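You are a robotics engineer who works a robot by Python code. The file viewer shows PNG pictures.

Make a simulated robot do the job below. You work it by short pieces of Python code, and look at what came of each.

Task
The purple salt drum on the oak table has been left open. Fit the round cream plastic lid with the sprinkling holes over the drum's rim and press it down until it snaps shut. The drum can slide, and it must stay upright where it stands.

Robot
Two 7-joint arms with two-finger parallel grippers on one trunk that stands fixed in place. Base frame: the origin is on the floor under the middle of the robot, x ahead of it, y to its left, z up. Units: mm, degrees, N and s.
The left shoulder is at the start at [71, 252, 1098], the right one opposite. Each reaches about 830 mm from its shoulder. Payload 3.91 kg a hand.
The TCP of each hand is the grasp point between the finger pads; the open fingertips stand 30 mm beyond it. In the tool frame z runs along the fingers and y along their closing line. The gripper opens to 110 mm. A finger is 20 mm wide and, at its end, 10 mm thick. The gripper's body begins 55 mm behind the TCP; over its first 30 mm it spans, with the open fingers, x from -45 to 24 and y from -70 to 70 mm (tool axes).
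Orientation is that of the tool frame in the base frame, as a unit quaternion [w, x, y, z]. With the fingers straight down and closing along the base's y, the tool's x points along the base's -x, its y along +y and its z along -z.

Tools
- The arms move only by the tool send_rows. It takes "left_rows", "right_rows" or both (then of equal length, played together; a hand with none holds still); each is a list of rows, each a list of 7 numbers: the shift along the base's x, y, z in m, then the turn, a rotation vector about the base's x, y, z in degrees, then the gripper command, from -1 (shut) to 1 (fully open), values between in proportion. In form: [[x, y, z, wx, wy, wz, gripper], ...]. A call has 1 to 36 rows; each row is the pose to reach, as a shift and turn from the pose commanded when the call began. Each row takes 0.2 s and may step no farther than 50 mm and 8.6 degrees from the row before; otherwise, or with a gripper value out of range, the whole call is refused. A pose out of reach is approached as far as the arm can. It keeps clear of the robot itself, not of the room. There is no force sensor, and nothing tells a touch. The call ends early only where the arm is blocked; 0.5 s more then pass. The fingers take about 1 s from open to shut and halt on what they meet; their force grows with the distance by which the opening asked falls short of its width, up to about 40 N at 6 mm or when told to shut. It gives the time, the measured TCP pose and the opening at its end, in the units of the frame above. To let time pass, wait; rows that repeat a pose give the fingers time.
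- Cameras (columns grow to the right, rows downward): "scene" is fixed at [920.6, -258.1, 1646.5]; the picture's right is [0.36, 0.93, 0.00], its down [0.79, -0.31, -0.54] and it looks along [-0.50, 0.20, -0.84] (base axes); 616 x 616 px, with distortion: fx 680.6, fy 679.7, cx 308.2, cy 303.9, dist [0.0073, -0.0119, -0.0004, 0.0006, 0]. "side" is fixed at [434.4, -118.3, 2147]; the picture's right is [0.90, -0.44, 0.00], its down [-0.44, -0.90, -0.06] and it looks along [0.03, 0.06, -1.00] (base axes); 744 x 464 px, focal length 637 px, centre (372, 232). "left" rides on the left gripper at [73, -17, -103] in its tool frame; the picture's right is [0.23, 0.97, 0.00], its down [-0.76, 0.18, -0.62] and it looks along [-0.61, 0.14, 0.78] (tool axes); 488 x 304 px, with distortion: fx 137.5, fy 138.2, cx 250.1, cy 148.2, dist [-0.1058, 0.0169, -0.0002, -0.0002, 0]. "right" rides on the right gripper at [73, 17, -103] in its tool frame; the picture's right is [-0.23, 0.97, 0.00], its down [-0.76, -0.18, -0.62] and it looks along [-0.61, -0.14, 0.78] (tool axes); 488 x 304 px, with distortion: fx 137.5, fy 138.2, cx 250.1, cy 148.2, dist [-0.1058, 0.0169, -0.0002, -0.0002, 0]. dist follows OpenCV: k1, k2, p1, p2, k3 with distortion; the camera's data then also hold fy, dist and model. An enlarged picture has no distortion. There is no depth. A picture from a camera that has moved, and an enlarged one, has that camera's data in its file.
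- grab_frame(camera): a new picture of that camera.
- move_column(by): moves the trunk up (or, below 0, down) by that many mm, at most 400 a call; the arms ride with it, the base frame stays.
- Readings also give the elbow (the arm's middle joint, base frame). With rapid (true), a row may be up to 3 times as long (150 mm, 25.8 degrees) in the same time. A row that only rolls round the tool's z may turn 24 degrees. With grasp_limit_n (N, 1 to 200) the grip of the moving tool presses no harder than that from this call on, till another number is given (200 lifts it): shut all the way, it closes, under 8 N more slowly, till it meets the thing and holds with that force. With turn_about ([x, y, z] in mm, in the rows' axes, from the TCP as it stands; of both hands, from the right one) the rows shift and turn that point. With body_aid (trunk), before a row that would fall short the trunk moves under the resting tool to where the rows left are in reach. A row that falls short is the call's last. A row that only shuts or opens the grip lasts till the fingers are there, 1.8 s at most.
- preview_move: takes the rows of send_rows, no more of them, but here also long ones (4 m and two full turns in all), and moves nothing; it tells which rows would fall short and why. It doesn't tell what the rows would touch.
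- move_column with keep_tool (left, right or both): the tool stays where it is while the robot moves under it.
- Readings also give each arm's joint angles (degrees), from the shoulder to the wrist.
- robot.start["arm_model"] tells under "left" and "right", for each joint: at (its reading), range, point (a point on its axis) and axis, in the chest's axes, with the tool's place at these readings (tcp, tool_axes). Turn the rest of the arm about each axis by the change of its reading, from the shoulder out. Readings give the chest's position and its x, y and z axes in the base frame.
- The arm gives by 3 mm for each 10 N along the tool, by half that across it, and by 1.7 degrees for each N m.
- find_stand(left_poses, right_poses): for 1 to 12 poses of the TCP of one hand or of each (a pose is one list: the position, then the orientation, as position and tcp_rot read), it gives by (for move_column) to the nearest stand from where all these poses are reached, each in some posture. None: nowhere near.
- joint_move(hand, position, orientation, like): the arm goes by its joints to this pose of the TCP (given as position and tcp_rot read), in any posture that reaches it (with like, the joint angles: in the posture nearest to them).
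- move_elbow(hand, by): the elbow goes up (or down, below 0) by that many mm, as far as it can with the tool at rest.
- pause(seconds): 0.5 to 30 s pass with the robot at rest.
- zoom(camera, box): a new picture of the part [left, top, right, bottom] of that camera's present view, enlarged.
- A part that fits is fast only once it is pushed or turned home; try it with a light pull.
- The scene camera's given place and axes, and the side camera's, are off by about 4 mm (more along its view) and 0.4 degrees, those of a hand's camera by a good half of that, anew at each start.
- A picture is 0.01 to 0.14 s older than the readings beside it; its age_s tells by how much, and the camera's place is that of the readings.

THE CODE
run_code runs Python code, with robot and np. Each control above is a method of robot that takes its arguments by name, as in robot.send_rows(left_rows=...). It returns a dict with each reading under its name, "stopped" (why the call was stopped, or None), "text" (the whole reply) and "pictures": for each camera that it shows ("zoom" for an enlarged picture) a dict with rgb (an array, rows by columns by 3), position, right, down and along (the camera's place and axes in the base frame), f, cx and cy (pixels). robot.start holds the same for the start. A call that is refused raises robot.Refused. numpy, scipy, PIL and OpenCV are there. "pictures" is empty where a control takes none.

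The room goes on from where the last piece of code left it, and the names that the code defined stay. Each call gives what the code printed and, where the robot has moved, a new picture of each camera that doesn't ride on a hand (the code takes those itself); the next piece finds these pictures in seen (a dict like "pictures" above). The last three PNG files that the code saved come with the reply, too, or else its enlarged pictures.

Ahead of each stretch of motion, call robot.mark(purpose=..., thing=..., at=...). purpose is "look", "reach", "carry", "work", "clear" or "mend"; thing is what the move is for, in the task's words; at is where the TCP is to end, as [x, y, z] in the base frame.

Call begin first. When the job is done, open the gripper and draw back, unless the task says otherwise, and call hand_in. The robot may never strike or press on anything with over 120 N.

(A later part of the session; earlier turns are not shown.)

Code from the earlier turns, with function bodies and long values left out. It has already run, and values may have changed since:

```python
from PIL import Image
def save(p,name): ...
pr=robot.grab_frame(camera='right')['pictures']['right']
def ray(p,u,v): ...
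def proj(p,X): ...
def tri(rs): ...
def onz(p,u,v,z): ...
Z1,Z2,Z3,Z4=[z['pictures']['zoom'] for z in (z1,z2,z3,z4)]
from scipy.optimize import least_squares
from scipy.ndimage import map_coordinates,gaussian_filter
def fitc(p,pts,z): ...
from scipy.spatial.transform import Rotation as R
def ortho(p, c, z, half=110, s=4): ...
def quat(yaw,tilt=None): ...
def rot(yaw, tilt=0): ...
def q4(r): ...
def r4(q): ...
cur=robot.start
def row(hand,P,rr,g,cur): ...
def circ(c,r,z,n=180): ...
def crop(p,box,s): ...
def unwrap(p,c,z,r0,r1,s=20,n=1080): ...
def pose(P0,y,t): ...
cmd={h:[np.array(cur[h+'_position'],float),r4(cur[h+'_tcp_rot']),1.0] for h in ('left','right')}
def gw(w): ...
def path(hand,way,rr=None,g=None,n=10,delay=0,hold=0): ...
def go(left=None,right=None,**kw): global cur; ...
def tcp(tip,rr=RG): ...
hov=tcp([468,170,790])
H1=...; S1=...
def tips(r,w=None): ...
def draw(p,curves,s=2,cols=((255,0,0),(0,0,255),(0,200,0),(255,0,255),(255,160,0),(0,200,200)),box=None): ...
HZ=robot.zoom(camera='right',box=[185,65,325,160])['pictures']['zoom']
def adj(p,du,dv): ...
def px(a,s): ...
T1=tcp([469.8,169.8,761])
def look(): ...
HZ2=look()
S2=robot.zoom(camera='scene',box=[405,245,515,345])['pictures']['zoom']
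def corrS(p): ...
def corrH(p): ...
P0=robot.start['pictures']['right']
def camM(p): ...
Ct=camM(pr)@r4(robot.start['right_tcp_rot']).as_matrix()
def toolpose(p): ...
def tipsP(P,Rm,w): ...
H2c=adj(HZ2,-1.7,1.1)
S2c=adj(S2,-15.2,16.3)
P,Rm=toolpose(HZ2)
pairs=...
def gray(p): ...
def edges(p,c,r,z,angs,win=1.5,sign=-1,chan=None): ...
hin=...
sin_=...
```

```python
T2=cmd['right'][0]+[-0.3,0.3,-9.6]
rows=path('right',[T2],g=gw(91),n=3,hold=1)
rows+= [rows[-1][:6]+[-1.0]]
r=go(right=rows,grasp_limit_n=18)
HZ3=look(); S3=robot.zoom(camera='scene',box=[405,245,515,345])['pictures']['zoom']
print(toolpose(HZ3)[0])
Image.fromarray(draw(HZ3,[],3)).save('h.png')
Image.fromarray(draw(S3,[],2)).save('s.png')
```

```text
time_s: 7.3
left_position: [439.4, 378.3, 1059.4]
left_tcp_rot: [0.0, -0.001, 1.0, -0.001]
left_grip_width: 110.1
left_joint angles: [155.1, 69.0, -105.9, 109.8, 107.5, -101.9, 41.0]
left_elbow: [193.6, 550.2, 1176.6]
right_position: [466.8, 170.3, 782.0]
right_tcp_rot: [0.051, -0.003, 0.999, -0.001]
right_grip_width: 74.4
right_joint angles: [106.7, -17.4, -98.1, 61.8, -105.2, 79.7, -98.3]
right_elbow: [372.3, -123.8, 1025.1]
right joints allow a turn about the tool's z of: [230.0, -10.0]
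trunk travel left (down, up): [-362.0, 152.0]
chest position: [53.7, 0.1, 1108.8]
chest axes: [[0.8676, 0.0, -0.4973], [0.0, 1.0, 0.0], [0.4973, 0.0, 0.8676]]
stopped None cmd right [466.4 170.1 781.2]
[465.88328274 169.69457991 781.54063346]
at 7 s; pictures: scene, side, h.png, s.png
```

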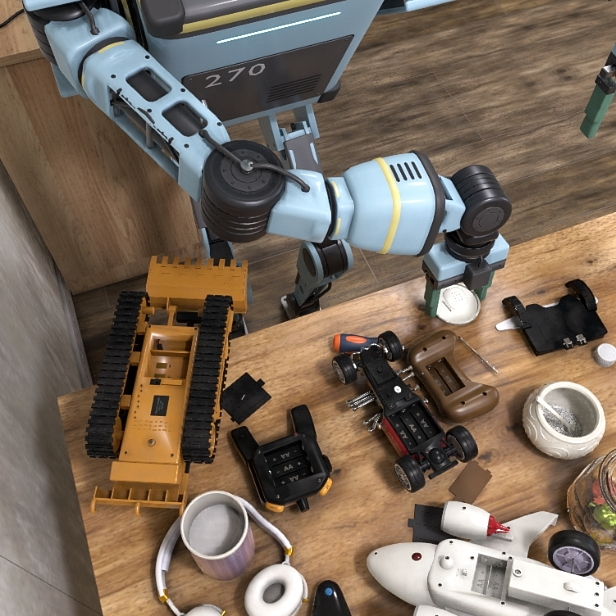

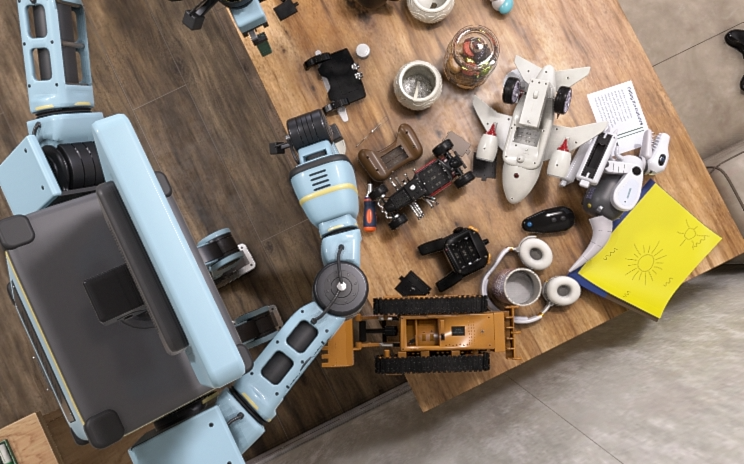

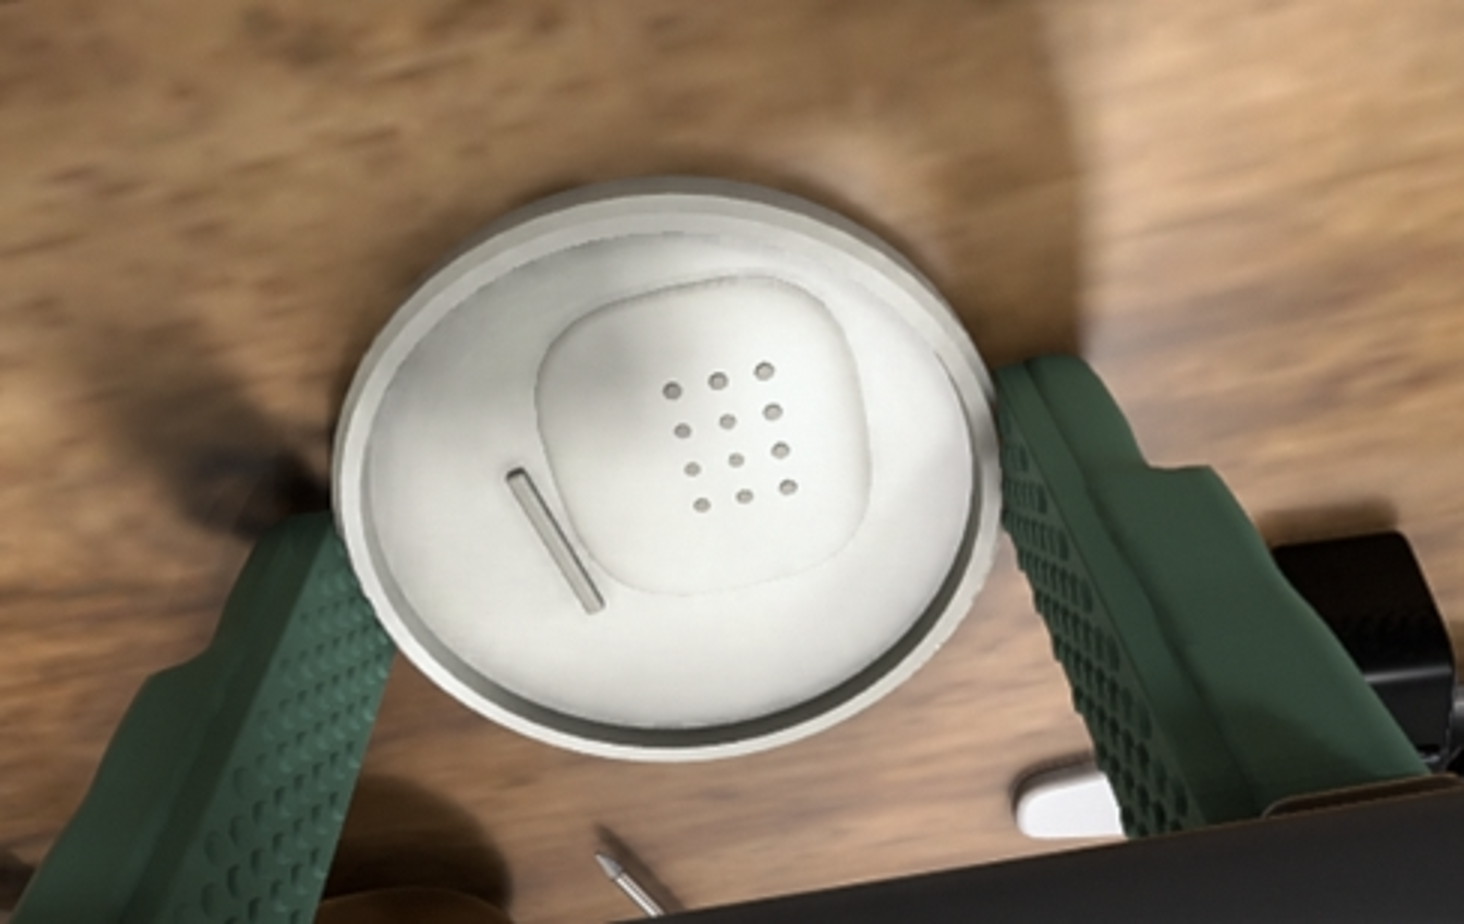

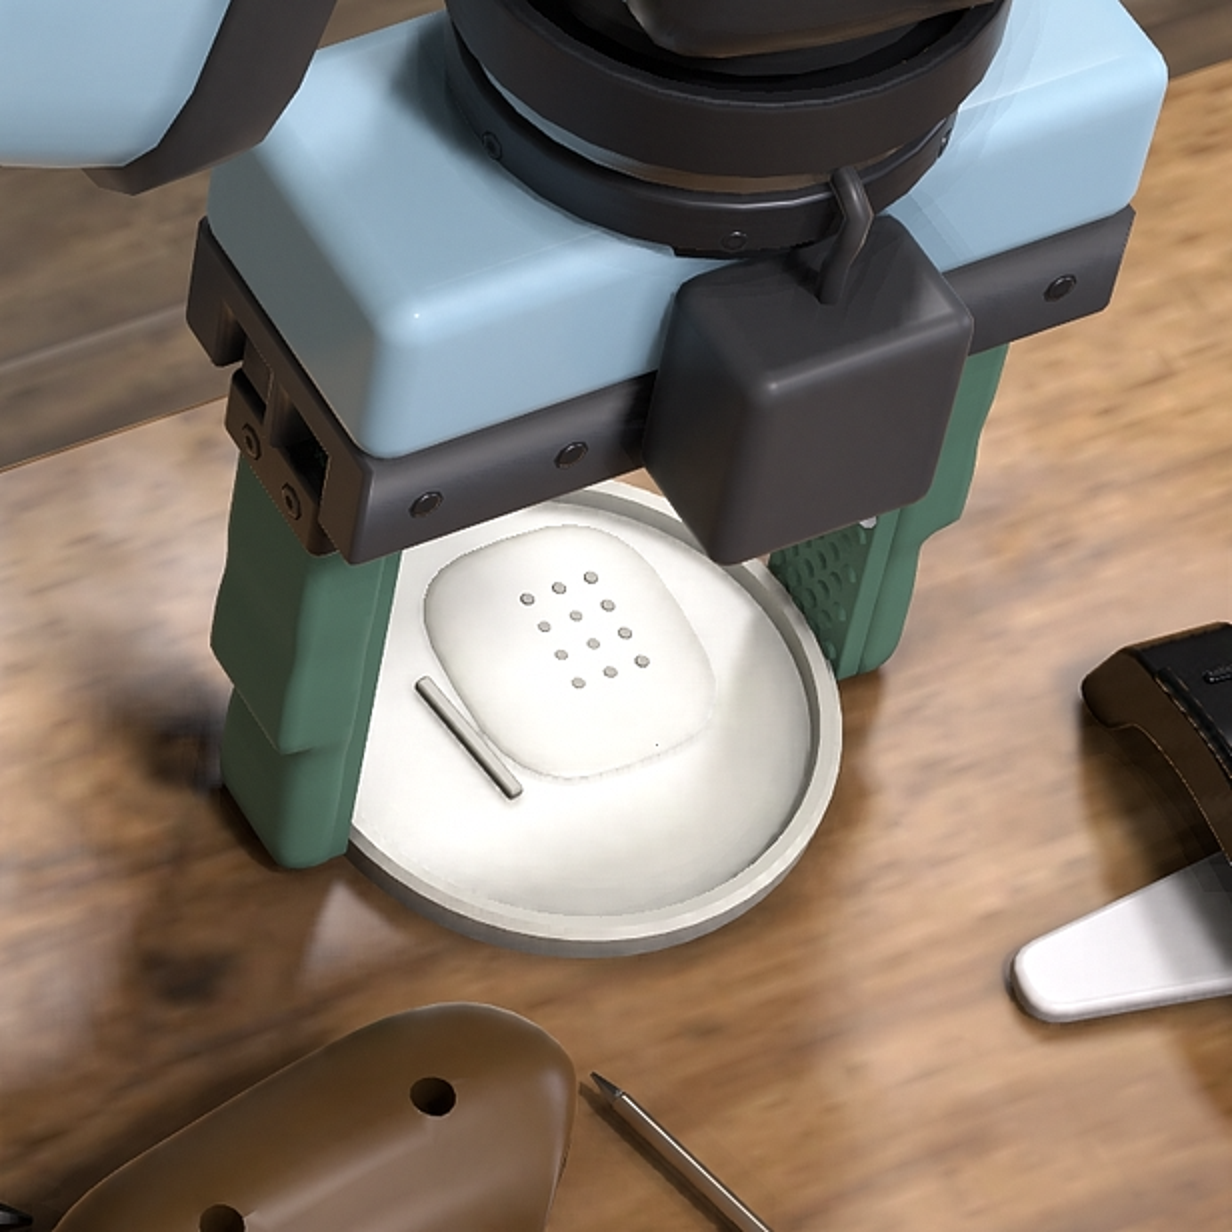

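```python
p0=cmd['right'][0]
hovD=tcp([693,-277.5,905])
rows=path('right',[p0+[0,0,45],[500,95,920],[610,-110,965],[680,-255,958],hovD],n=20)
print(np.round(np.linalg.norm(np.diff(np.array(rows)[:,:3],axis=0),axis=1)*1000)); print((np.array(rows)[:,:3]*1000+p0).round())
pv=robot.preview_move(right_rows=rows)['text'];print(pv)
if 'every row' in pv:
    robot.mark(purpose='carry',thing='cream plastic lid',at=[float(a) for a in tcp([693,-277.5,878])])
    r=go(right=rows)
    HZ4=robot.zoom(camera='right',box=[180,65,330,170])['pictures']['zoom']; S4=robot.zoom(camera='scene',box=[155,470,285,600])['pictures']['zoom']
    D4=robot.zoom(camera='side',box=[470,245,590,330])['pictures']['zoom']
    print(toolpose(HZ4)[0])
    Image.fromarray(draw(HZ4,[],3)).save('h.png'); Image.fromarray(draw(S4,[],2)).save('s.png'); save(D4,'d.png')
```

```text
[19. 21. 27. 35. 38. 33. 35. 39. 42. 42. 41. 38. 38. 36. 32. 26. 20. 18.
 15.]
[[ 466.  170.  795.]
 [ 466.  170.  814.]
 [ 467.  169.  835.]
 [ 471.  159.  860.]
 [ 480.  139.  887.]
 [ 492.  112.  910.]
 [ 505.   85.  924.]
 [ 520.   55.  936.]
 [ 538.   22.  946.]
 [ 558.  -13.  955.]
 [ 578.  -50.  961.]
 [ 597.  -86.  964.]
 [ 615. -120.  965.]
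 [ 632. -154.  965.]
 [ 648. -186.  964.]
 [ 661. -214.  962.]
 [ 672. -238.  960.]
 [ 681. -256.  958.]
 [ 686. -269.  946.]
 [ 690. -278.  935.]]
every row is in reach
time_s: 11.7
left_position: [439.4, 378.2, 1059.4]
left_tcp_rot: [0.0, -0.001, 1.0, -0.001]
left_grip_width: 110.1
left_joint angles: [155.3, 69.0, -105.7, 109.7, 107.6, -102.1, 41.0]
left_elbow: [195.9, 554.4, 1176.0]
right_position: [689.6, -276.6, 934.2]
right_tcp_rot: [0.053, -0.003, 0.999, 0.0]
right_grip_width: 74.4
right_joint angles: [119.7, 27.8, -84.0, 53.1, -96.2, 89.2, -155.2]
right_elbow: [379.9, -379.3, 1099.5]
right joints allow a turn about the tool's z of: [330.0, -10.0]
trunk travel left (down, up): [-362.0, 152.0]
chest position: [52.5, -0.7, 1108.8]
chest axes: [[0.8667, 0.0, -0.4988], [0.0, 1.0, 0.0], [0.4988, 0.0, 0.8667]]
stopped None cmd right [ 689.9 -277.5  934.8]
[ 688.57828256 -277.68595898  934.37919493]
at 12 s; pictures: scene, side, h.png, s.png, d.png
```

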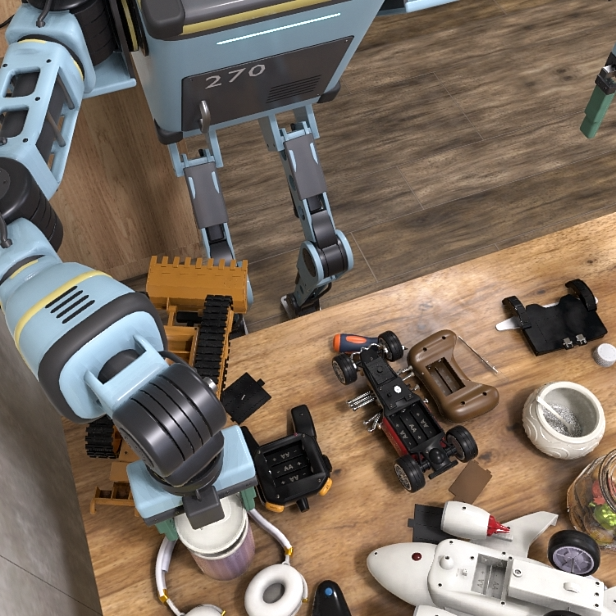

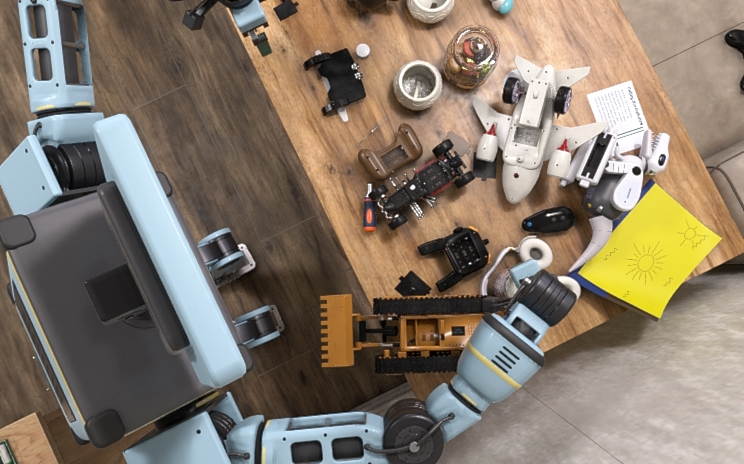

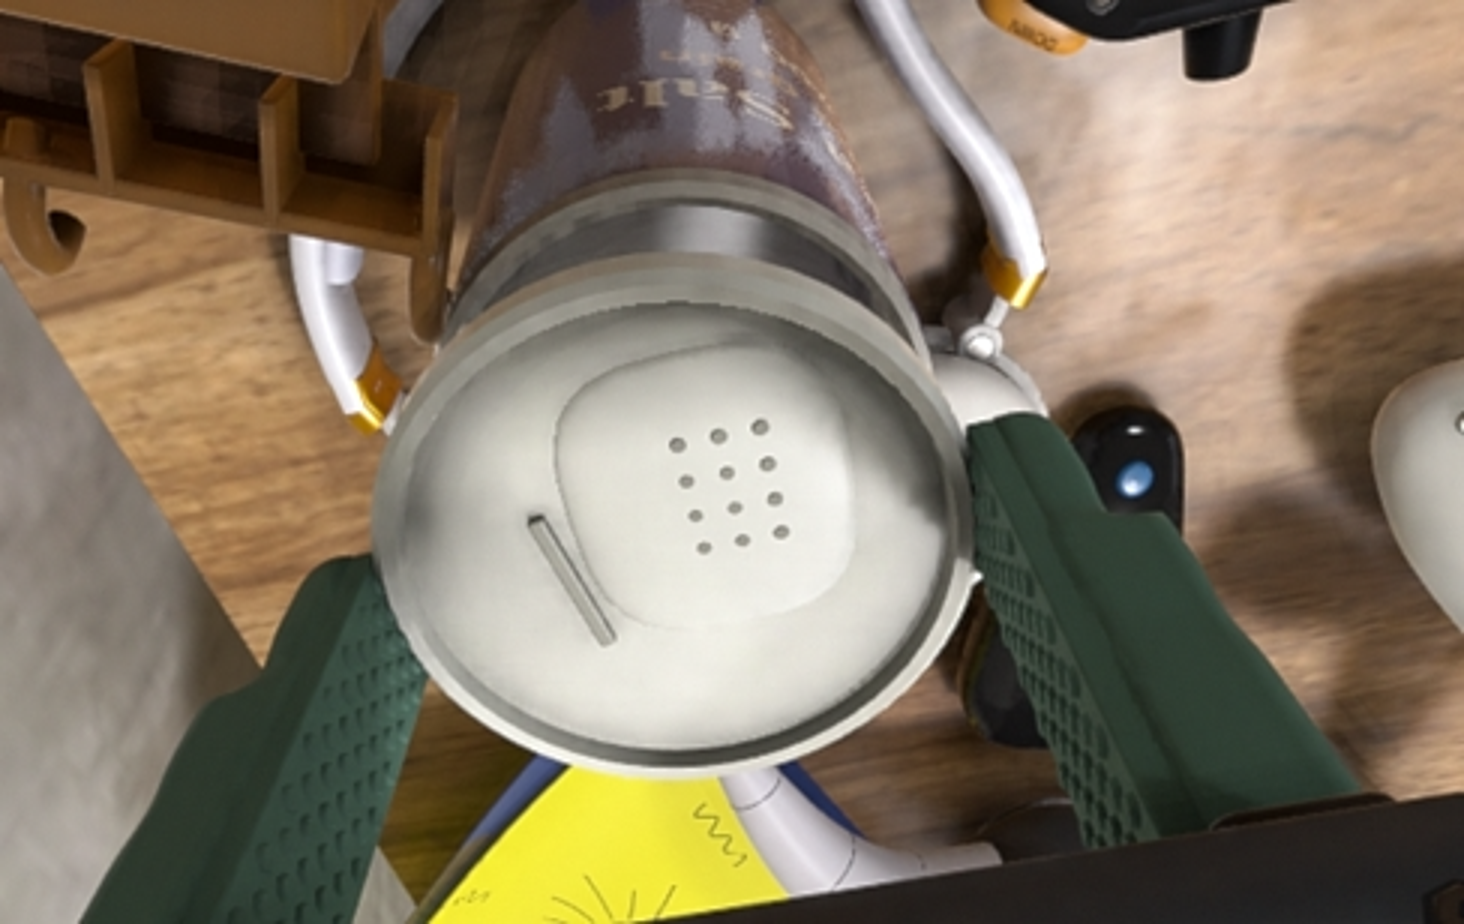

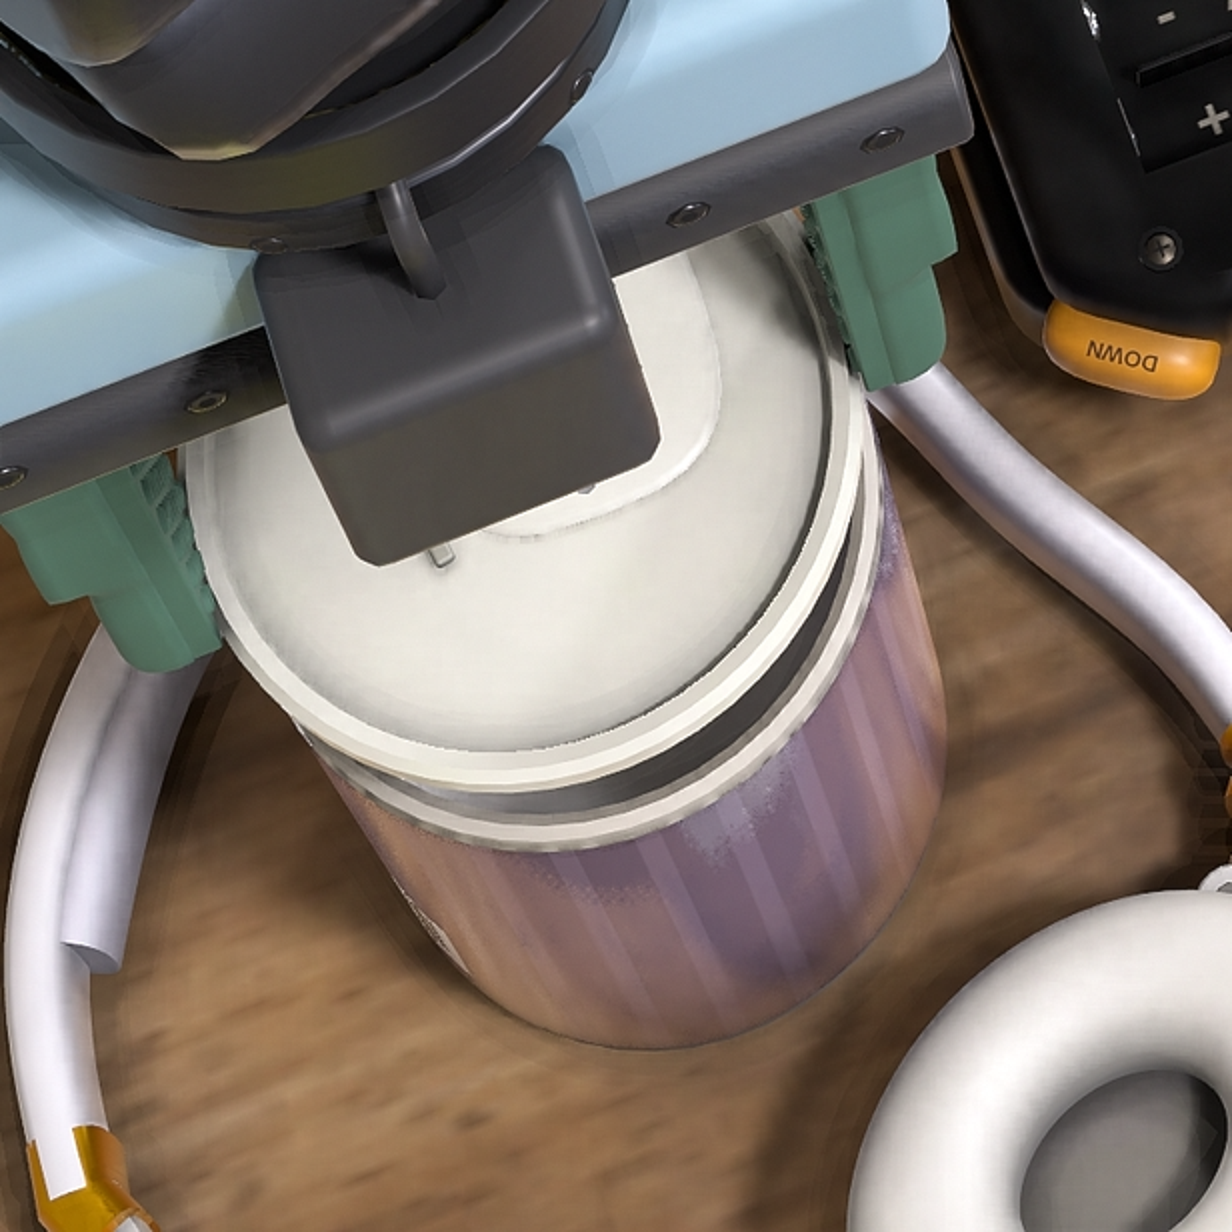

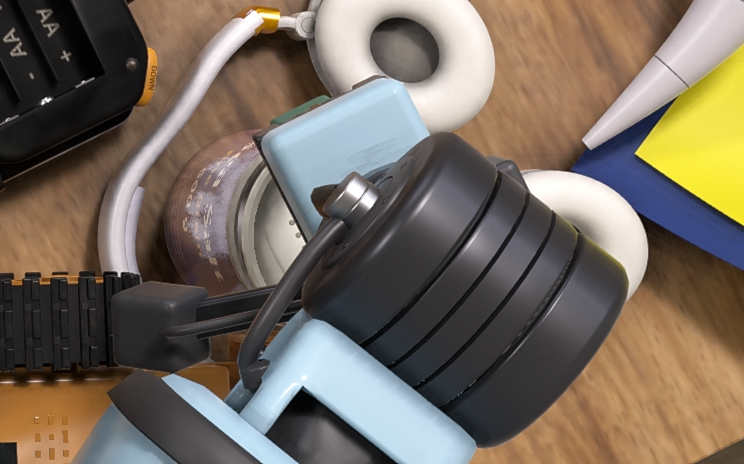

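```python
def norm(p,uv): uv=np.array(uv,float); return np.c_[(uv[:,0]-p['cx'])/p['f'],(uv[:,1]-p['cy'])/p['f']]
a=norm(HZ3,px([(672,391),(764,371),(788,487),(702,505),(516,474),(596,609)],3)); b=norm(HZ4,px([(677,445),(760,427),(781,532),(704,548),(536,520),(608,642)],3))
print('shift of lid marks in hand (mm)',((b-a)*150).round(2).tolist())
def cH(p): return adj(p,-1.7*p['f']/419.3,1.1*p['f']/419.3)
def cS(p): return adj(p,-15.2*p['f']/3817.7,16.3*p['f']/3817.7)
H4=cH(HZ4); S4c=cS(S4); Z2c=cS(Z2)
P,Rm=toolpose(HZ4); print('tip',(P+Rm.apply([0,0,30])).round(1))
Image.fromarray(crop(HZ4,(110,40,340,275),6)).save('h.png')
Image.fromarray(crop(S4,(80,90,470,440),4)).save('s.png')
hl=px([(680,302),(570,321),(480,371),(412,450),(398,520),(420,600),(480,680),(570,745),(675,764),(780,742),(870,680),(935,595),(958,520),(940,445),(870,367),(780,317)],3)
hd=px([(700,201),(620,213),(540,252),(480,305),(780,219),(840,262),(890,320)],3)
sl=px([(215,480),(235,580),(290,662),(380,727),(500,751),(620,728),(720,668),(790,578),(828,470),(826,380),(795,280)],2)
din=px([(580,203),(680,218),(770,283),(825,380),(835,460),(815,570),(750,668),(660,735),(540,755),(430,730),(340,660),(292,500),(315,380),(390,275),(480,220)],2)
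for z in (904,907,910): print('lid',z,fitc(H4,hl,z),fitc(S4c,sl,z))
for z in (874,877,880,883,886): print('drum',z,fitc(H4,hd,z),fitc(Z2c,din,z))
```

```text
shift of lid marks in hand (mm) [[-0.02, -0.03], [-0.02, -0.03], [-0.11, 0.02], [-0.03, -0.02], [-0.04, -0.02], [-0.07, 0.0]]
tip [ 691.7 -277.7  904.5]
lid 904 (array([ 693.46, -278.38,   36.47]), np.float64(0.81)) (array([ 693.26, -279.89,   35.05]), np.float64(0.15))
lid 907 (array([ 691.34, -277.96,   35.6 ]), np.float64(0.79)) (array([ 694.18, -279.8 ,   34.91]), np.float64(0.15))
lid 910 (array([ 689.23, -277.54,   34.73]), np.float64(0.77)) (array([ 695.1 , -279.71,   34.77]), np.float64(0.15))
drum 874 (array([ 692.4 , -276.82,   35.26]), np.float64(0.32)) (array([ 693.83, -279.32,   34.77]), np.float64(0.22))
drum 877 (array([ 690.71, -276.51,   34.57]), np.float64(0.32)) (array([ 694.71, -279.24,   34.63]), np.float64(0.22))
drum 880 (array([ 689.03, -276.19,   33.89]), np.float64(0.31)) (array([ 695.59, -279.16,   34.5 ]), np.float64(0.22))
drum 883 (array([ 687.34, -275.88,   33.2 ]), np.float64(0.3)) (array([ 696.47, -279.08,   34.36]), np.float64(0.22))
drum 886 (array([ 685.65, -275.57,   32.51]), np.float64(0.3)) (array([ 697.35, -279.  ,   34.23]), np.float64(0.22))
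at 12 s; pictures: h.png, s.png
```

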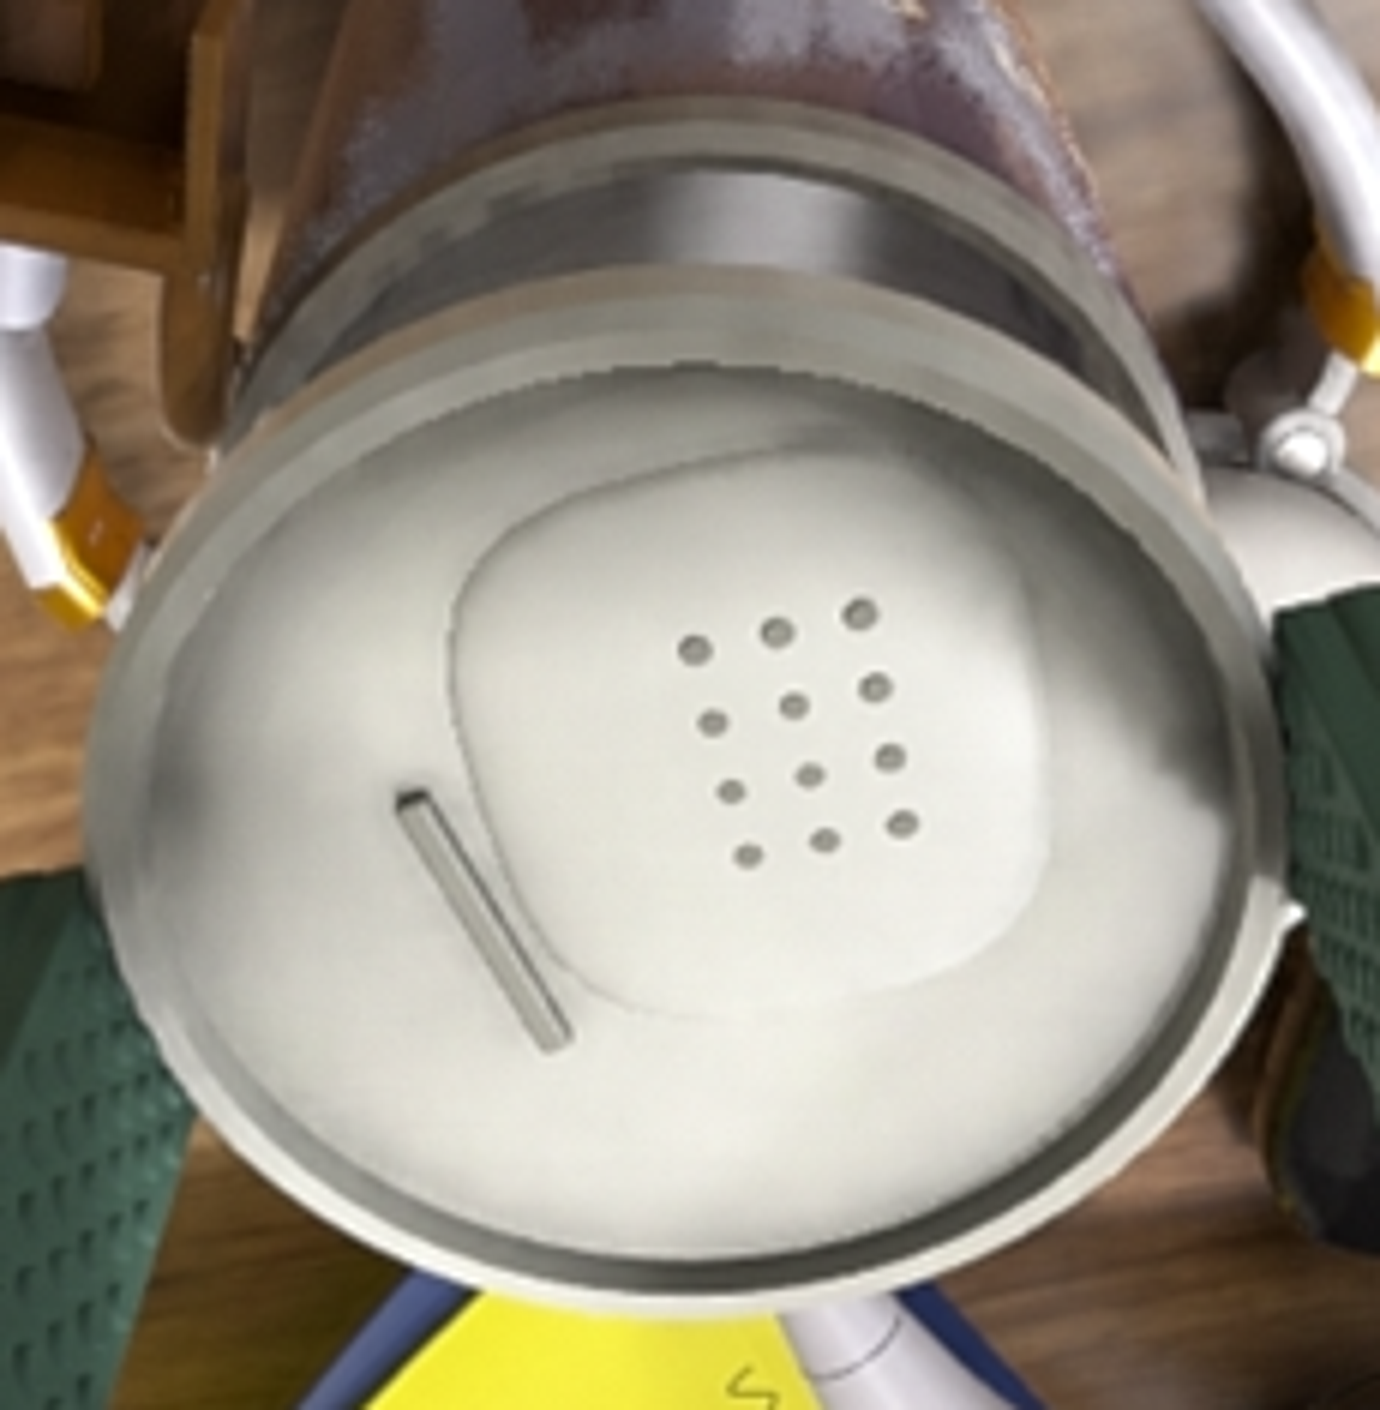

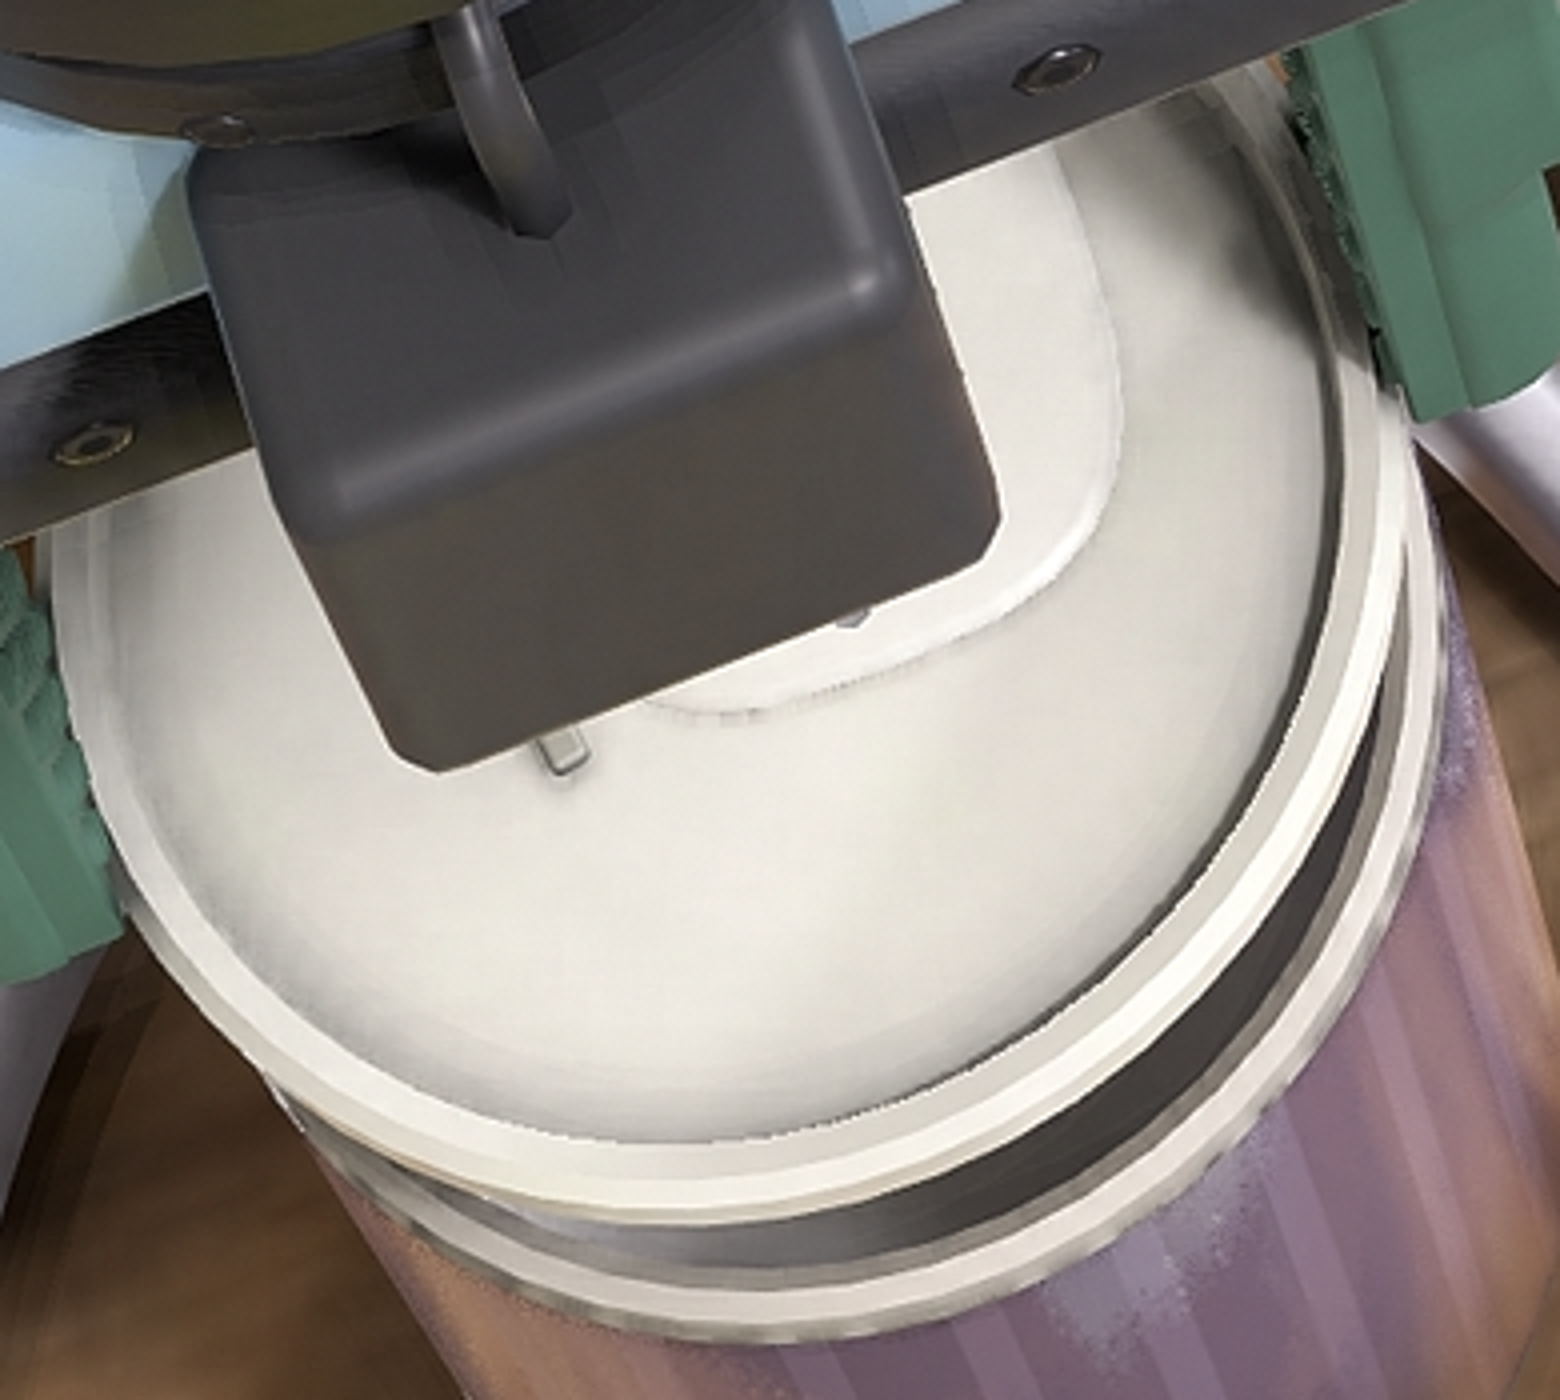

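```python
def efit(p,c,r,z,angs,sign=1,win=1.2,fixr=None,chan=None):
    c=np.array(c,float)
    for w in (win,0.7,0.5):
        uv=edges(p,c,r,z,angs,w,sign,chan)
        Pp=np.array([onz(p,u,v,z)[:2] for u,v in uv])
        if fixr is None:
            s=least_squares(lambda q:np.linalg.norm(Pp-q[:2],axis=1)-q[2],[*c,r],loss='cauchy',f_scale=0.12); c=s.x[:2]; r=s.x[2]
        else:
            s=least_squares(lambda q:np.linalg.norm(Pp-q[:2],axis=1)-fixr,c,loss='cauchy',f_scale=0.12); c=s.x; r=fixr
    return np.r_[c,r].round(2),round(float(np.median(np.abs(s.fun))),3),uv
aH=np.r_[np.arange(-70,71,2),np.arange(125,225,2)]
L_h=efit(H4,(691.0,-277.9),35.5,907.5,aH); print('lid hand',L_h[:2])
L_s=efit(S4c,(694.3,-279.8),34.9,907.5,np.arange(-40,100,2),win=0.6); print('lid scene',L_s[:2])
D_h=efit(H4,(690.7,-276.5),34.5,877,np.arange(122,245,2)); print('drum hand',D_h[:2])
D_s=efit(Z2c,(694.7,-279.2),34.6,877,np.arange(0,360,3),win=0.6); print('drum scene',D_s[:2])
# lid's radius from the table views
for z in (755,): print('lid on table',efit(cS(Z1),(470,169),35.4,z,np.arange(50,230,2),win=1.5)[:2], efit(cH(HZ3),(469.3,169.7),35.4,755.5,np.arange(-80,80,2))[:2])
for z in (874,877,880,883): print(z,'drum',fitc(H4,D_h[2],z),fitc(Z2c,D_s[2],z))
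for z in (905,907.5,910): print(z,'lid',fitc(H4,L_h[2],z),fitc(S4c,L_s[2],z))
im=draw(H4,[circ(L_h[0],L_h[0][2],907.5),circ(D_h[0],D_h[0][2],877)],6,box=(110,40,340,275)); Image.fromarray(im).save('h.png')
im=draw(S4c,[circ(L_s[0],L_s[0][2],907.5),circ(D_s[0],D_s[0][2],877)],4,box=(80,90,470,440)); Image.fromarray(im).save('s.png')
```

```text
lid hand (array([ 691.75, -277.91,   36.19]), 0.048)
lid scene (array([ 693.38, -280.09,   35.55]), 0.038)
drum hand (array([ 689.92, -275.31,   34.27]), 0.129)
drum scene (array([ 694.76, -279.22,   34.46]), 0.035)
lid on table (array([469.57, 168.85,  35.54]), 0.028) (array([468.48, 169.59,  36.  ]), 0.029)
874 drum (array([ 691.49, -275.52,   34.84]), np.float64(0.29)) (array([ 693.88, -279.31,   34.59]), np.float64(0.05))
877 drum (array([ 689.83, -275.24,   34.17]), np.float64(0.28)) (array([ 694.76, -279.22,   34.46]), np.float64(0.05))
880 drum (array([ 688.16, -274.95,   33.5 ]), np.float64(0.27)) (array([ 695.64, -279.14,   34.32]), np.float64(0.05))
883 drum (array([ 686.49, -274.67,   32.82]), np.float64(0.27)) (array([ 696.52, -279.06,   34.19]), np.float64(0.05))
905 lid (array([ 693.52, -278.27,   36.93]), np.float64(0.08)) (array([ 692.88, -280.11,   35.44]), np.float64(0.11))
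907.5 lid (array([ 691.75, -277.92,   36.19]), np.float64(0.08)) (array([ 693.65, -280.04,   35.32]), np.float64(0.11))
910 lid (array([ 689.97, -277.57,   35.45]), np.float64(0.07)) (array([ 694.42, -279.97,   35.2 ]), np.float64(0.11))
at 12 s; pictures: h.png, s.png
```

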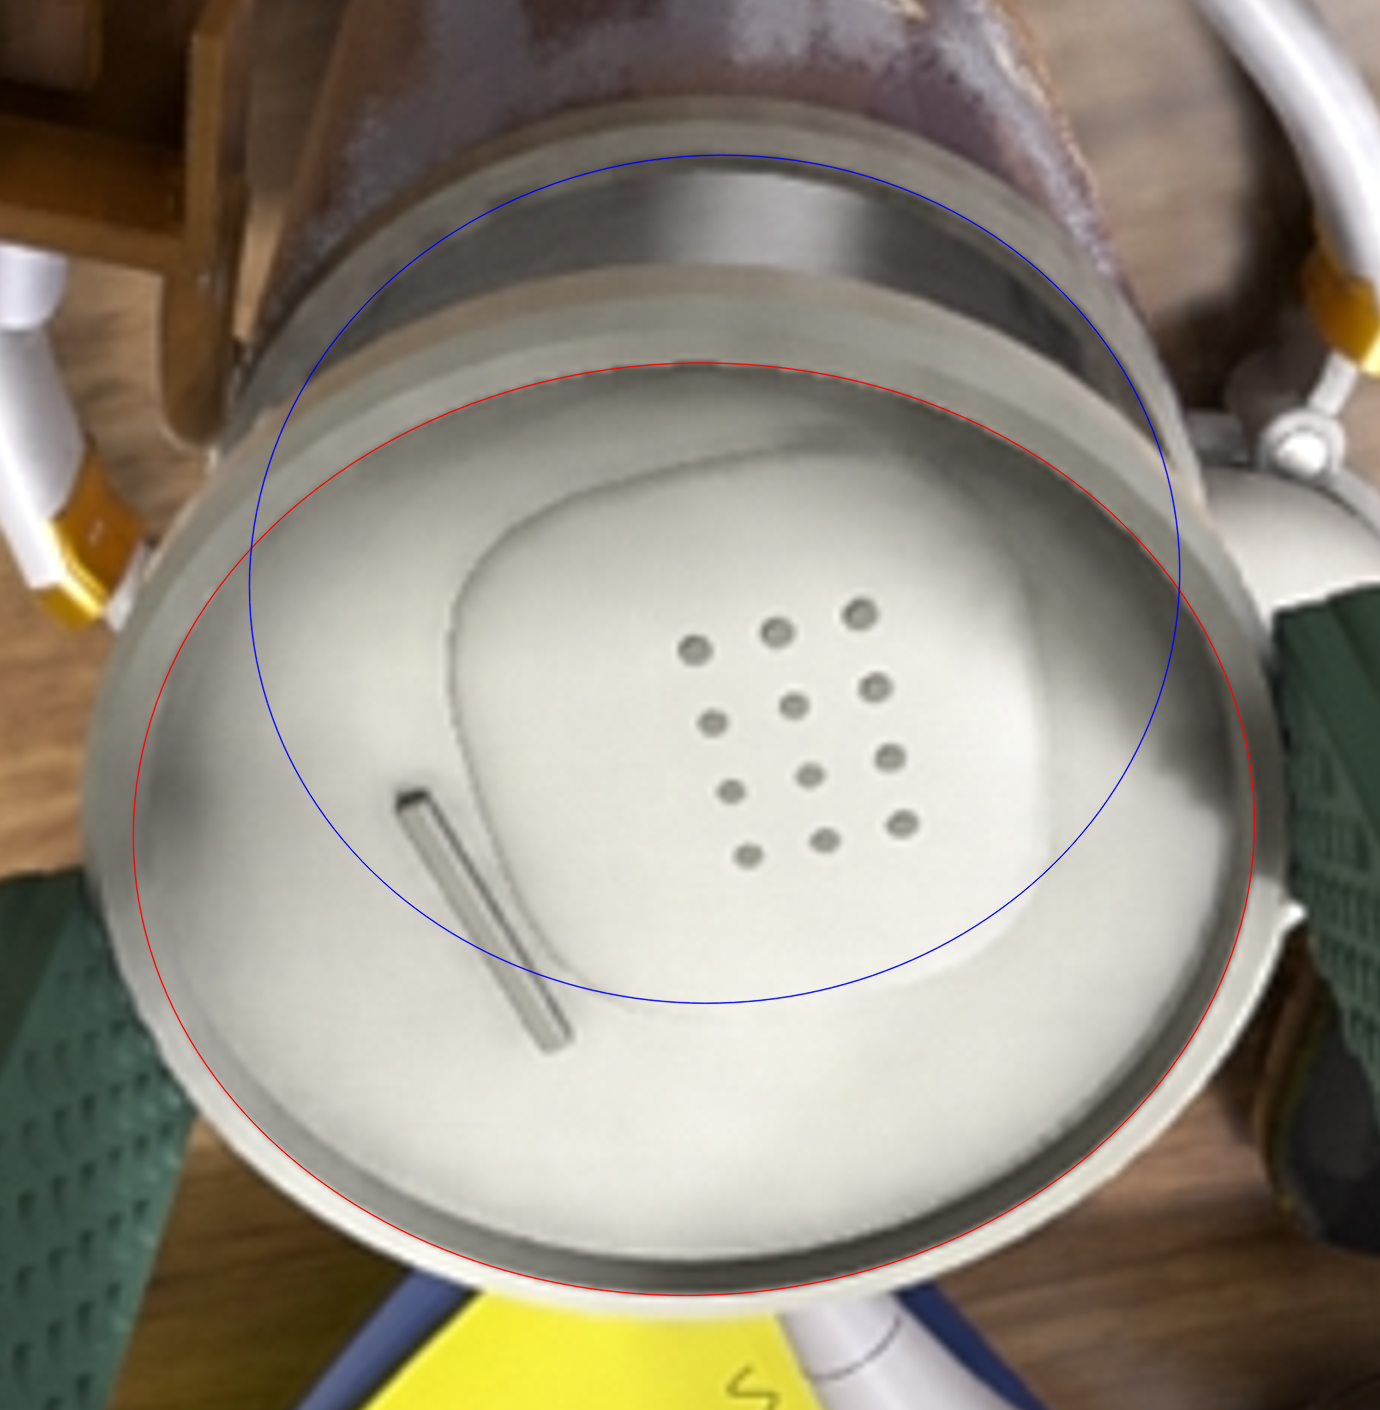

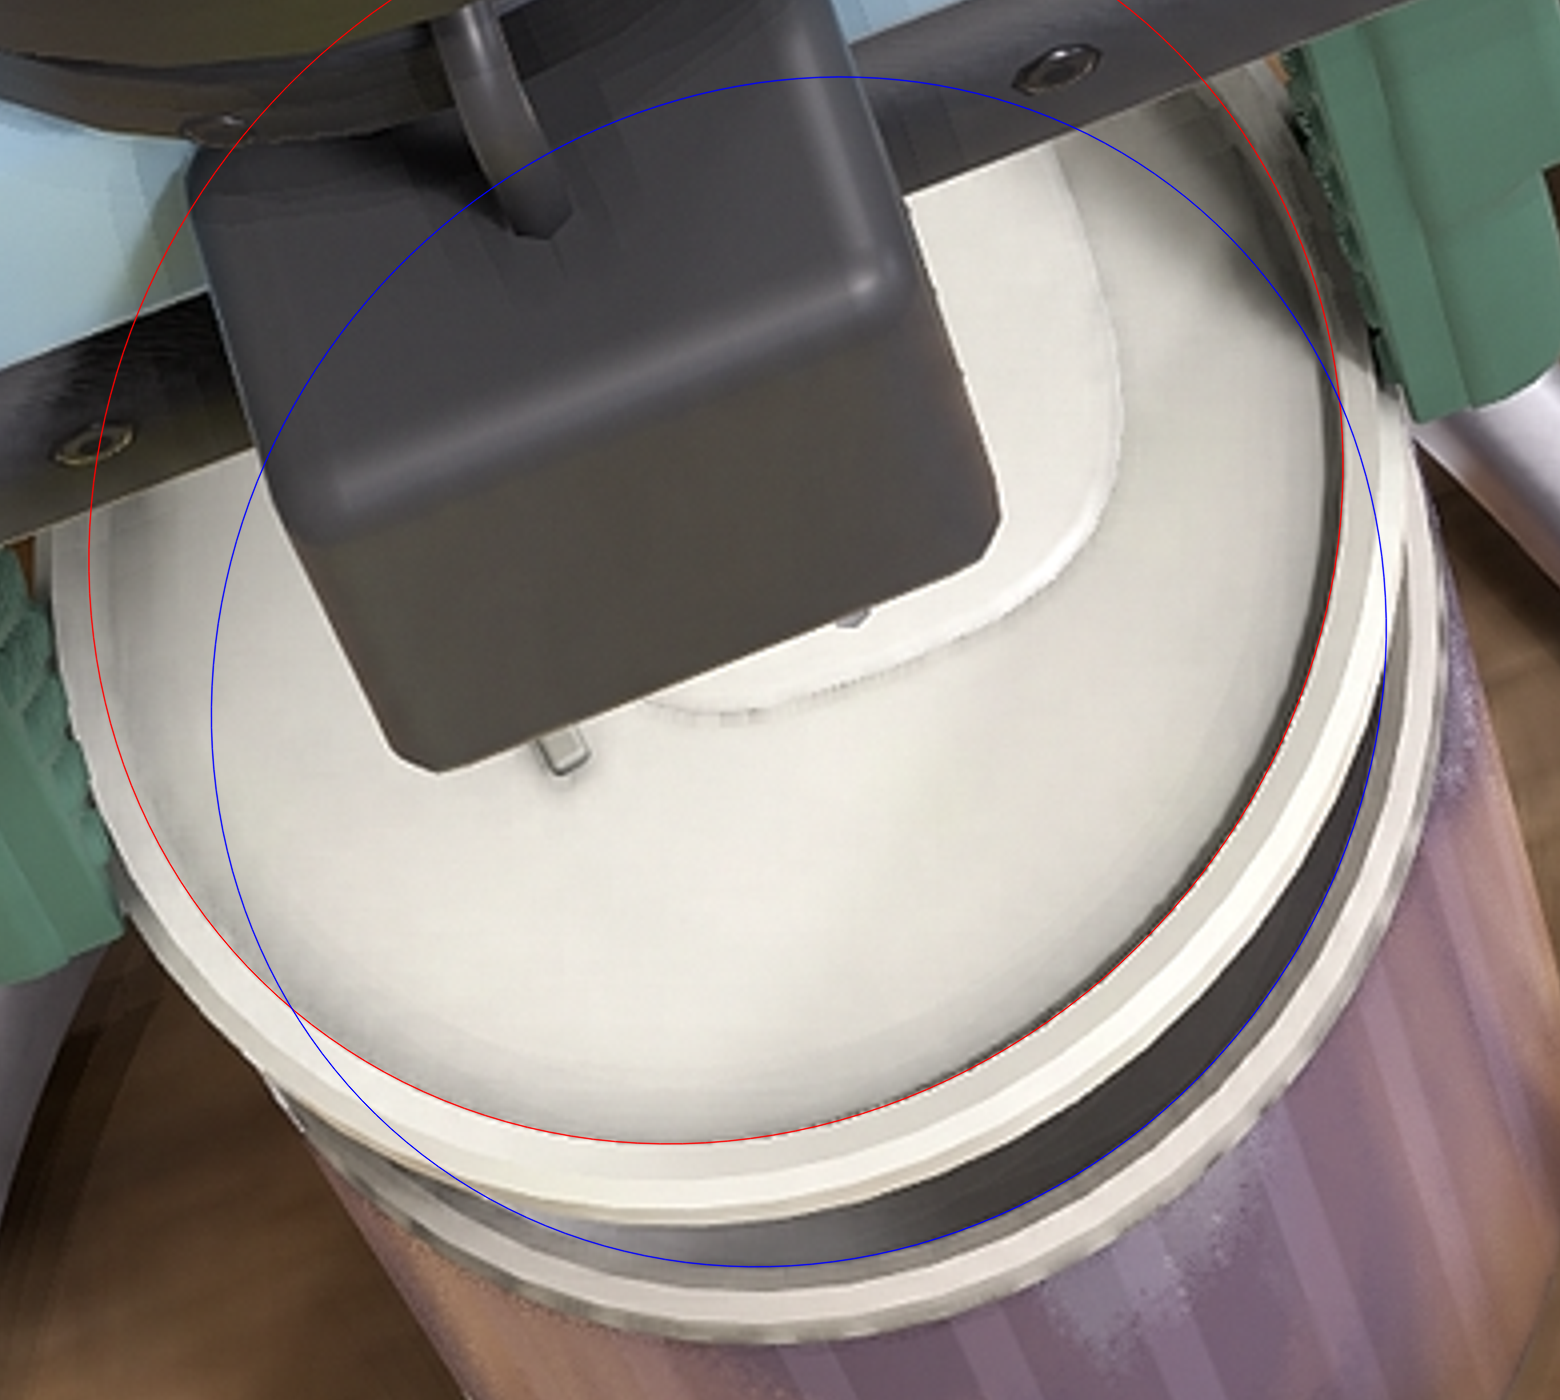

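```python
hd2=px([(740,170),(860,185),(960,228),(1040,290),(1110,375),(600,180),(500,218),(410,290),(330,370)],6)+[110,40]
for z in (874,877,880): print(z,fitc(H4,hd2,z))
Image.fromarray(np.vstack([unwrap(H4,(690.5,-276.5),877,30,44)[:,300:780],unwrap(Z2c,(694.76,-279.22),877,30,44)[:,300:780]])).resize((1440,1120),Image.BICUBIC).save('u.png')
# landmarks near the rim, to tie both cameras together
print('hook',tri([ray(cS(Z2),*px((272,428),2)),ray(H4,*px((428,340),3))]))
print('down',tri([ray(S4c,*px((1121,355),2)),ray(H4,*px((1032,30),3))]))
print('hingeB',tri([ray(S4c,*px((445,565),2)),ray(H4,*px((608,644),3))]))
```

```text
874 (array([ 691.02, -275.38,   33.63]), np.float64(0.18))
877 (array([ 689.36, -275.1 ,   32.98]), np.float64(0.17))
880 (array([ 687.71, -274.82,   32.33]), np.float64(0.17))
hook (array([ 671.90694895, -312.12045387,  863.25374583]), [np.float64(1.013084137447752), np.float64(1.0130841374476511)])
down (array([ 674.28823588, -203.91527397,  782.39605578]), [np.float64(2.0148211392711732), np.float64(2.0148211392712976)])
hingeB (array([ 704.0128712 , -291.63407309,  903.55111808]), [np.float64(0.8047545355832525), np.float64(0.804754535583254)])
at 12 s; pictures: u.png
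```

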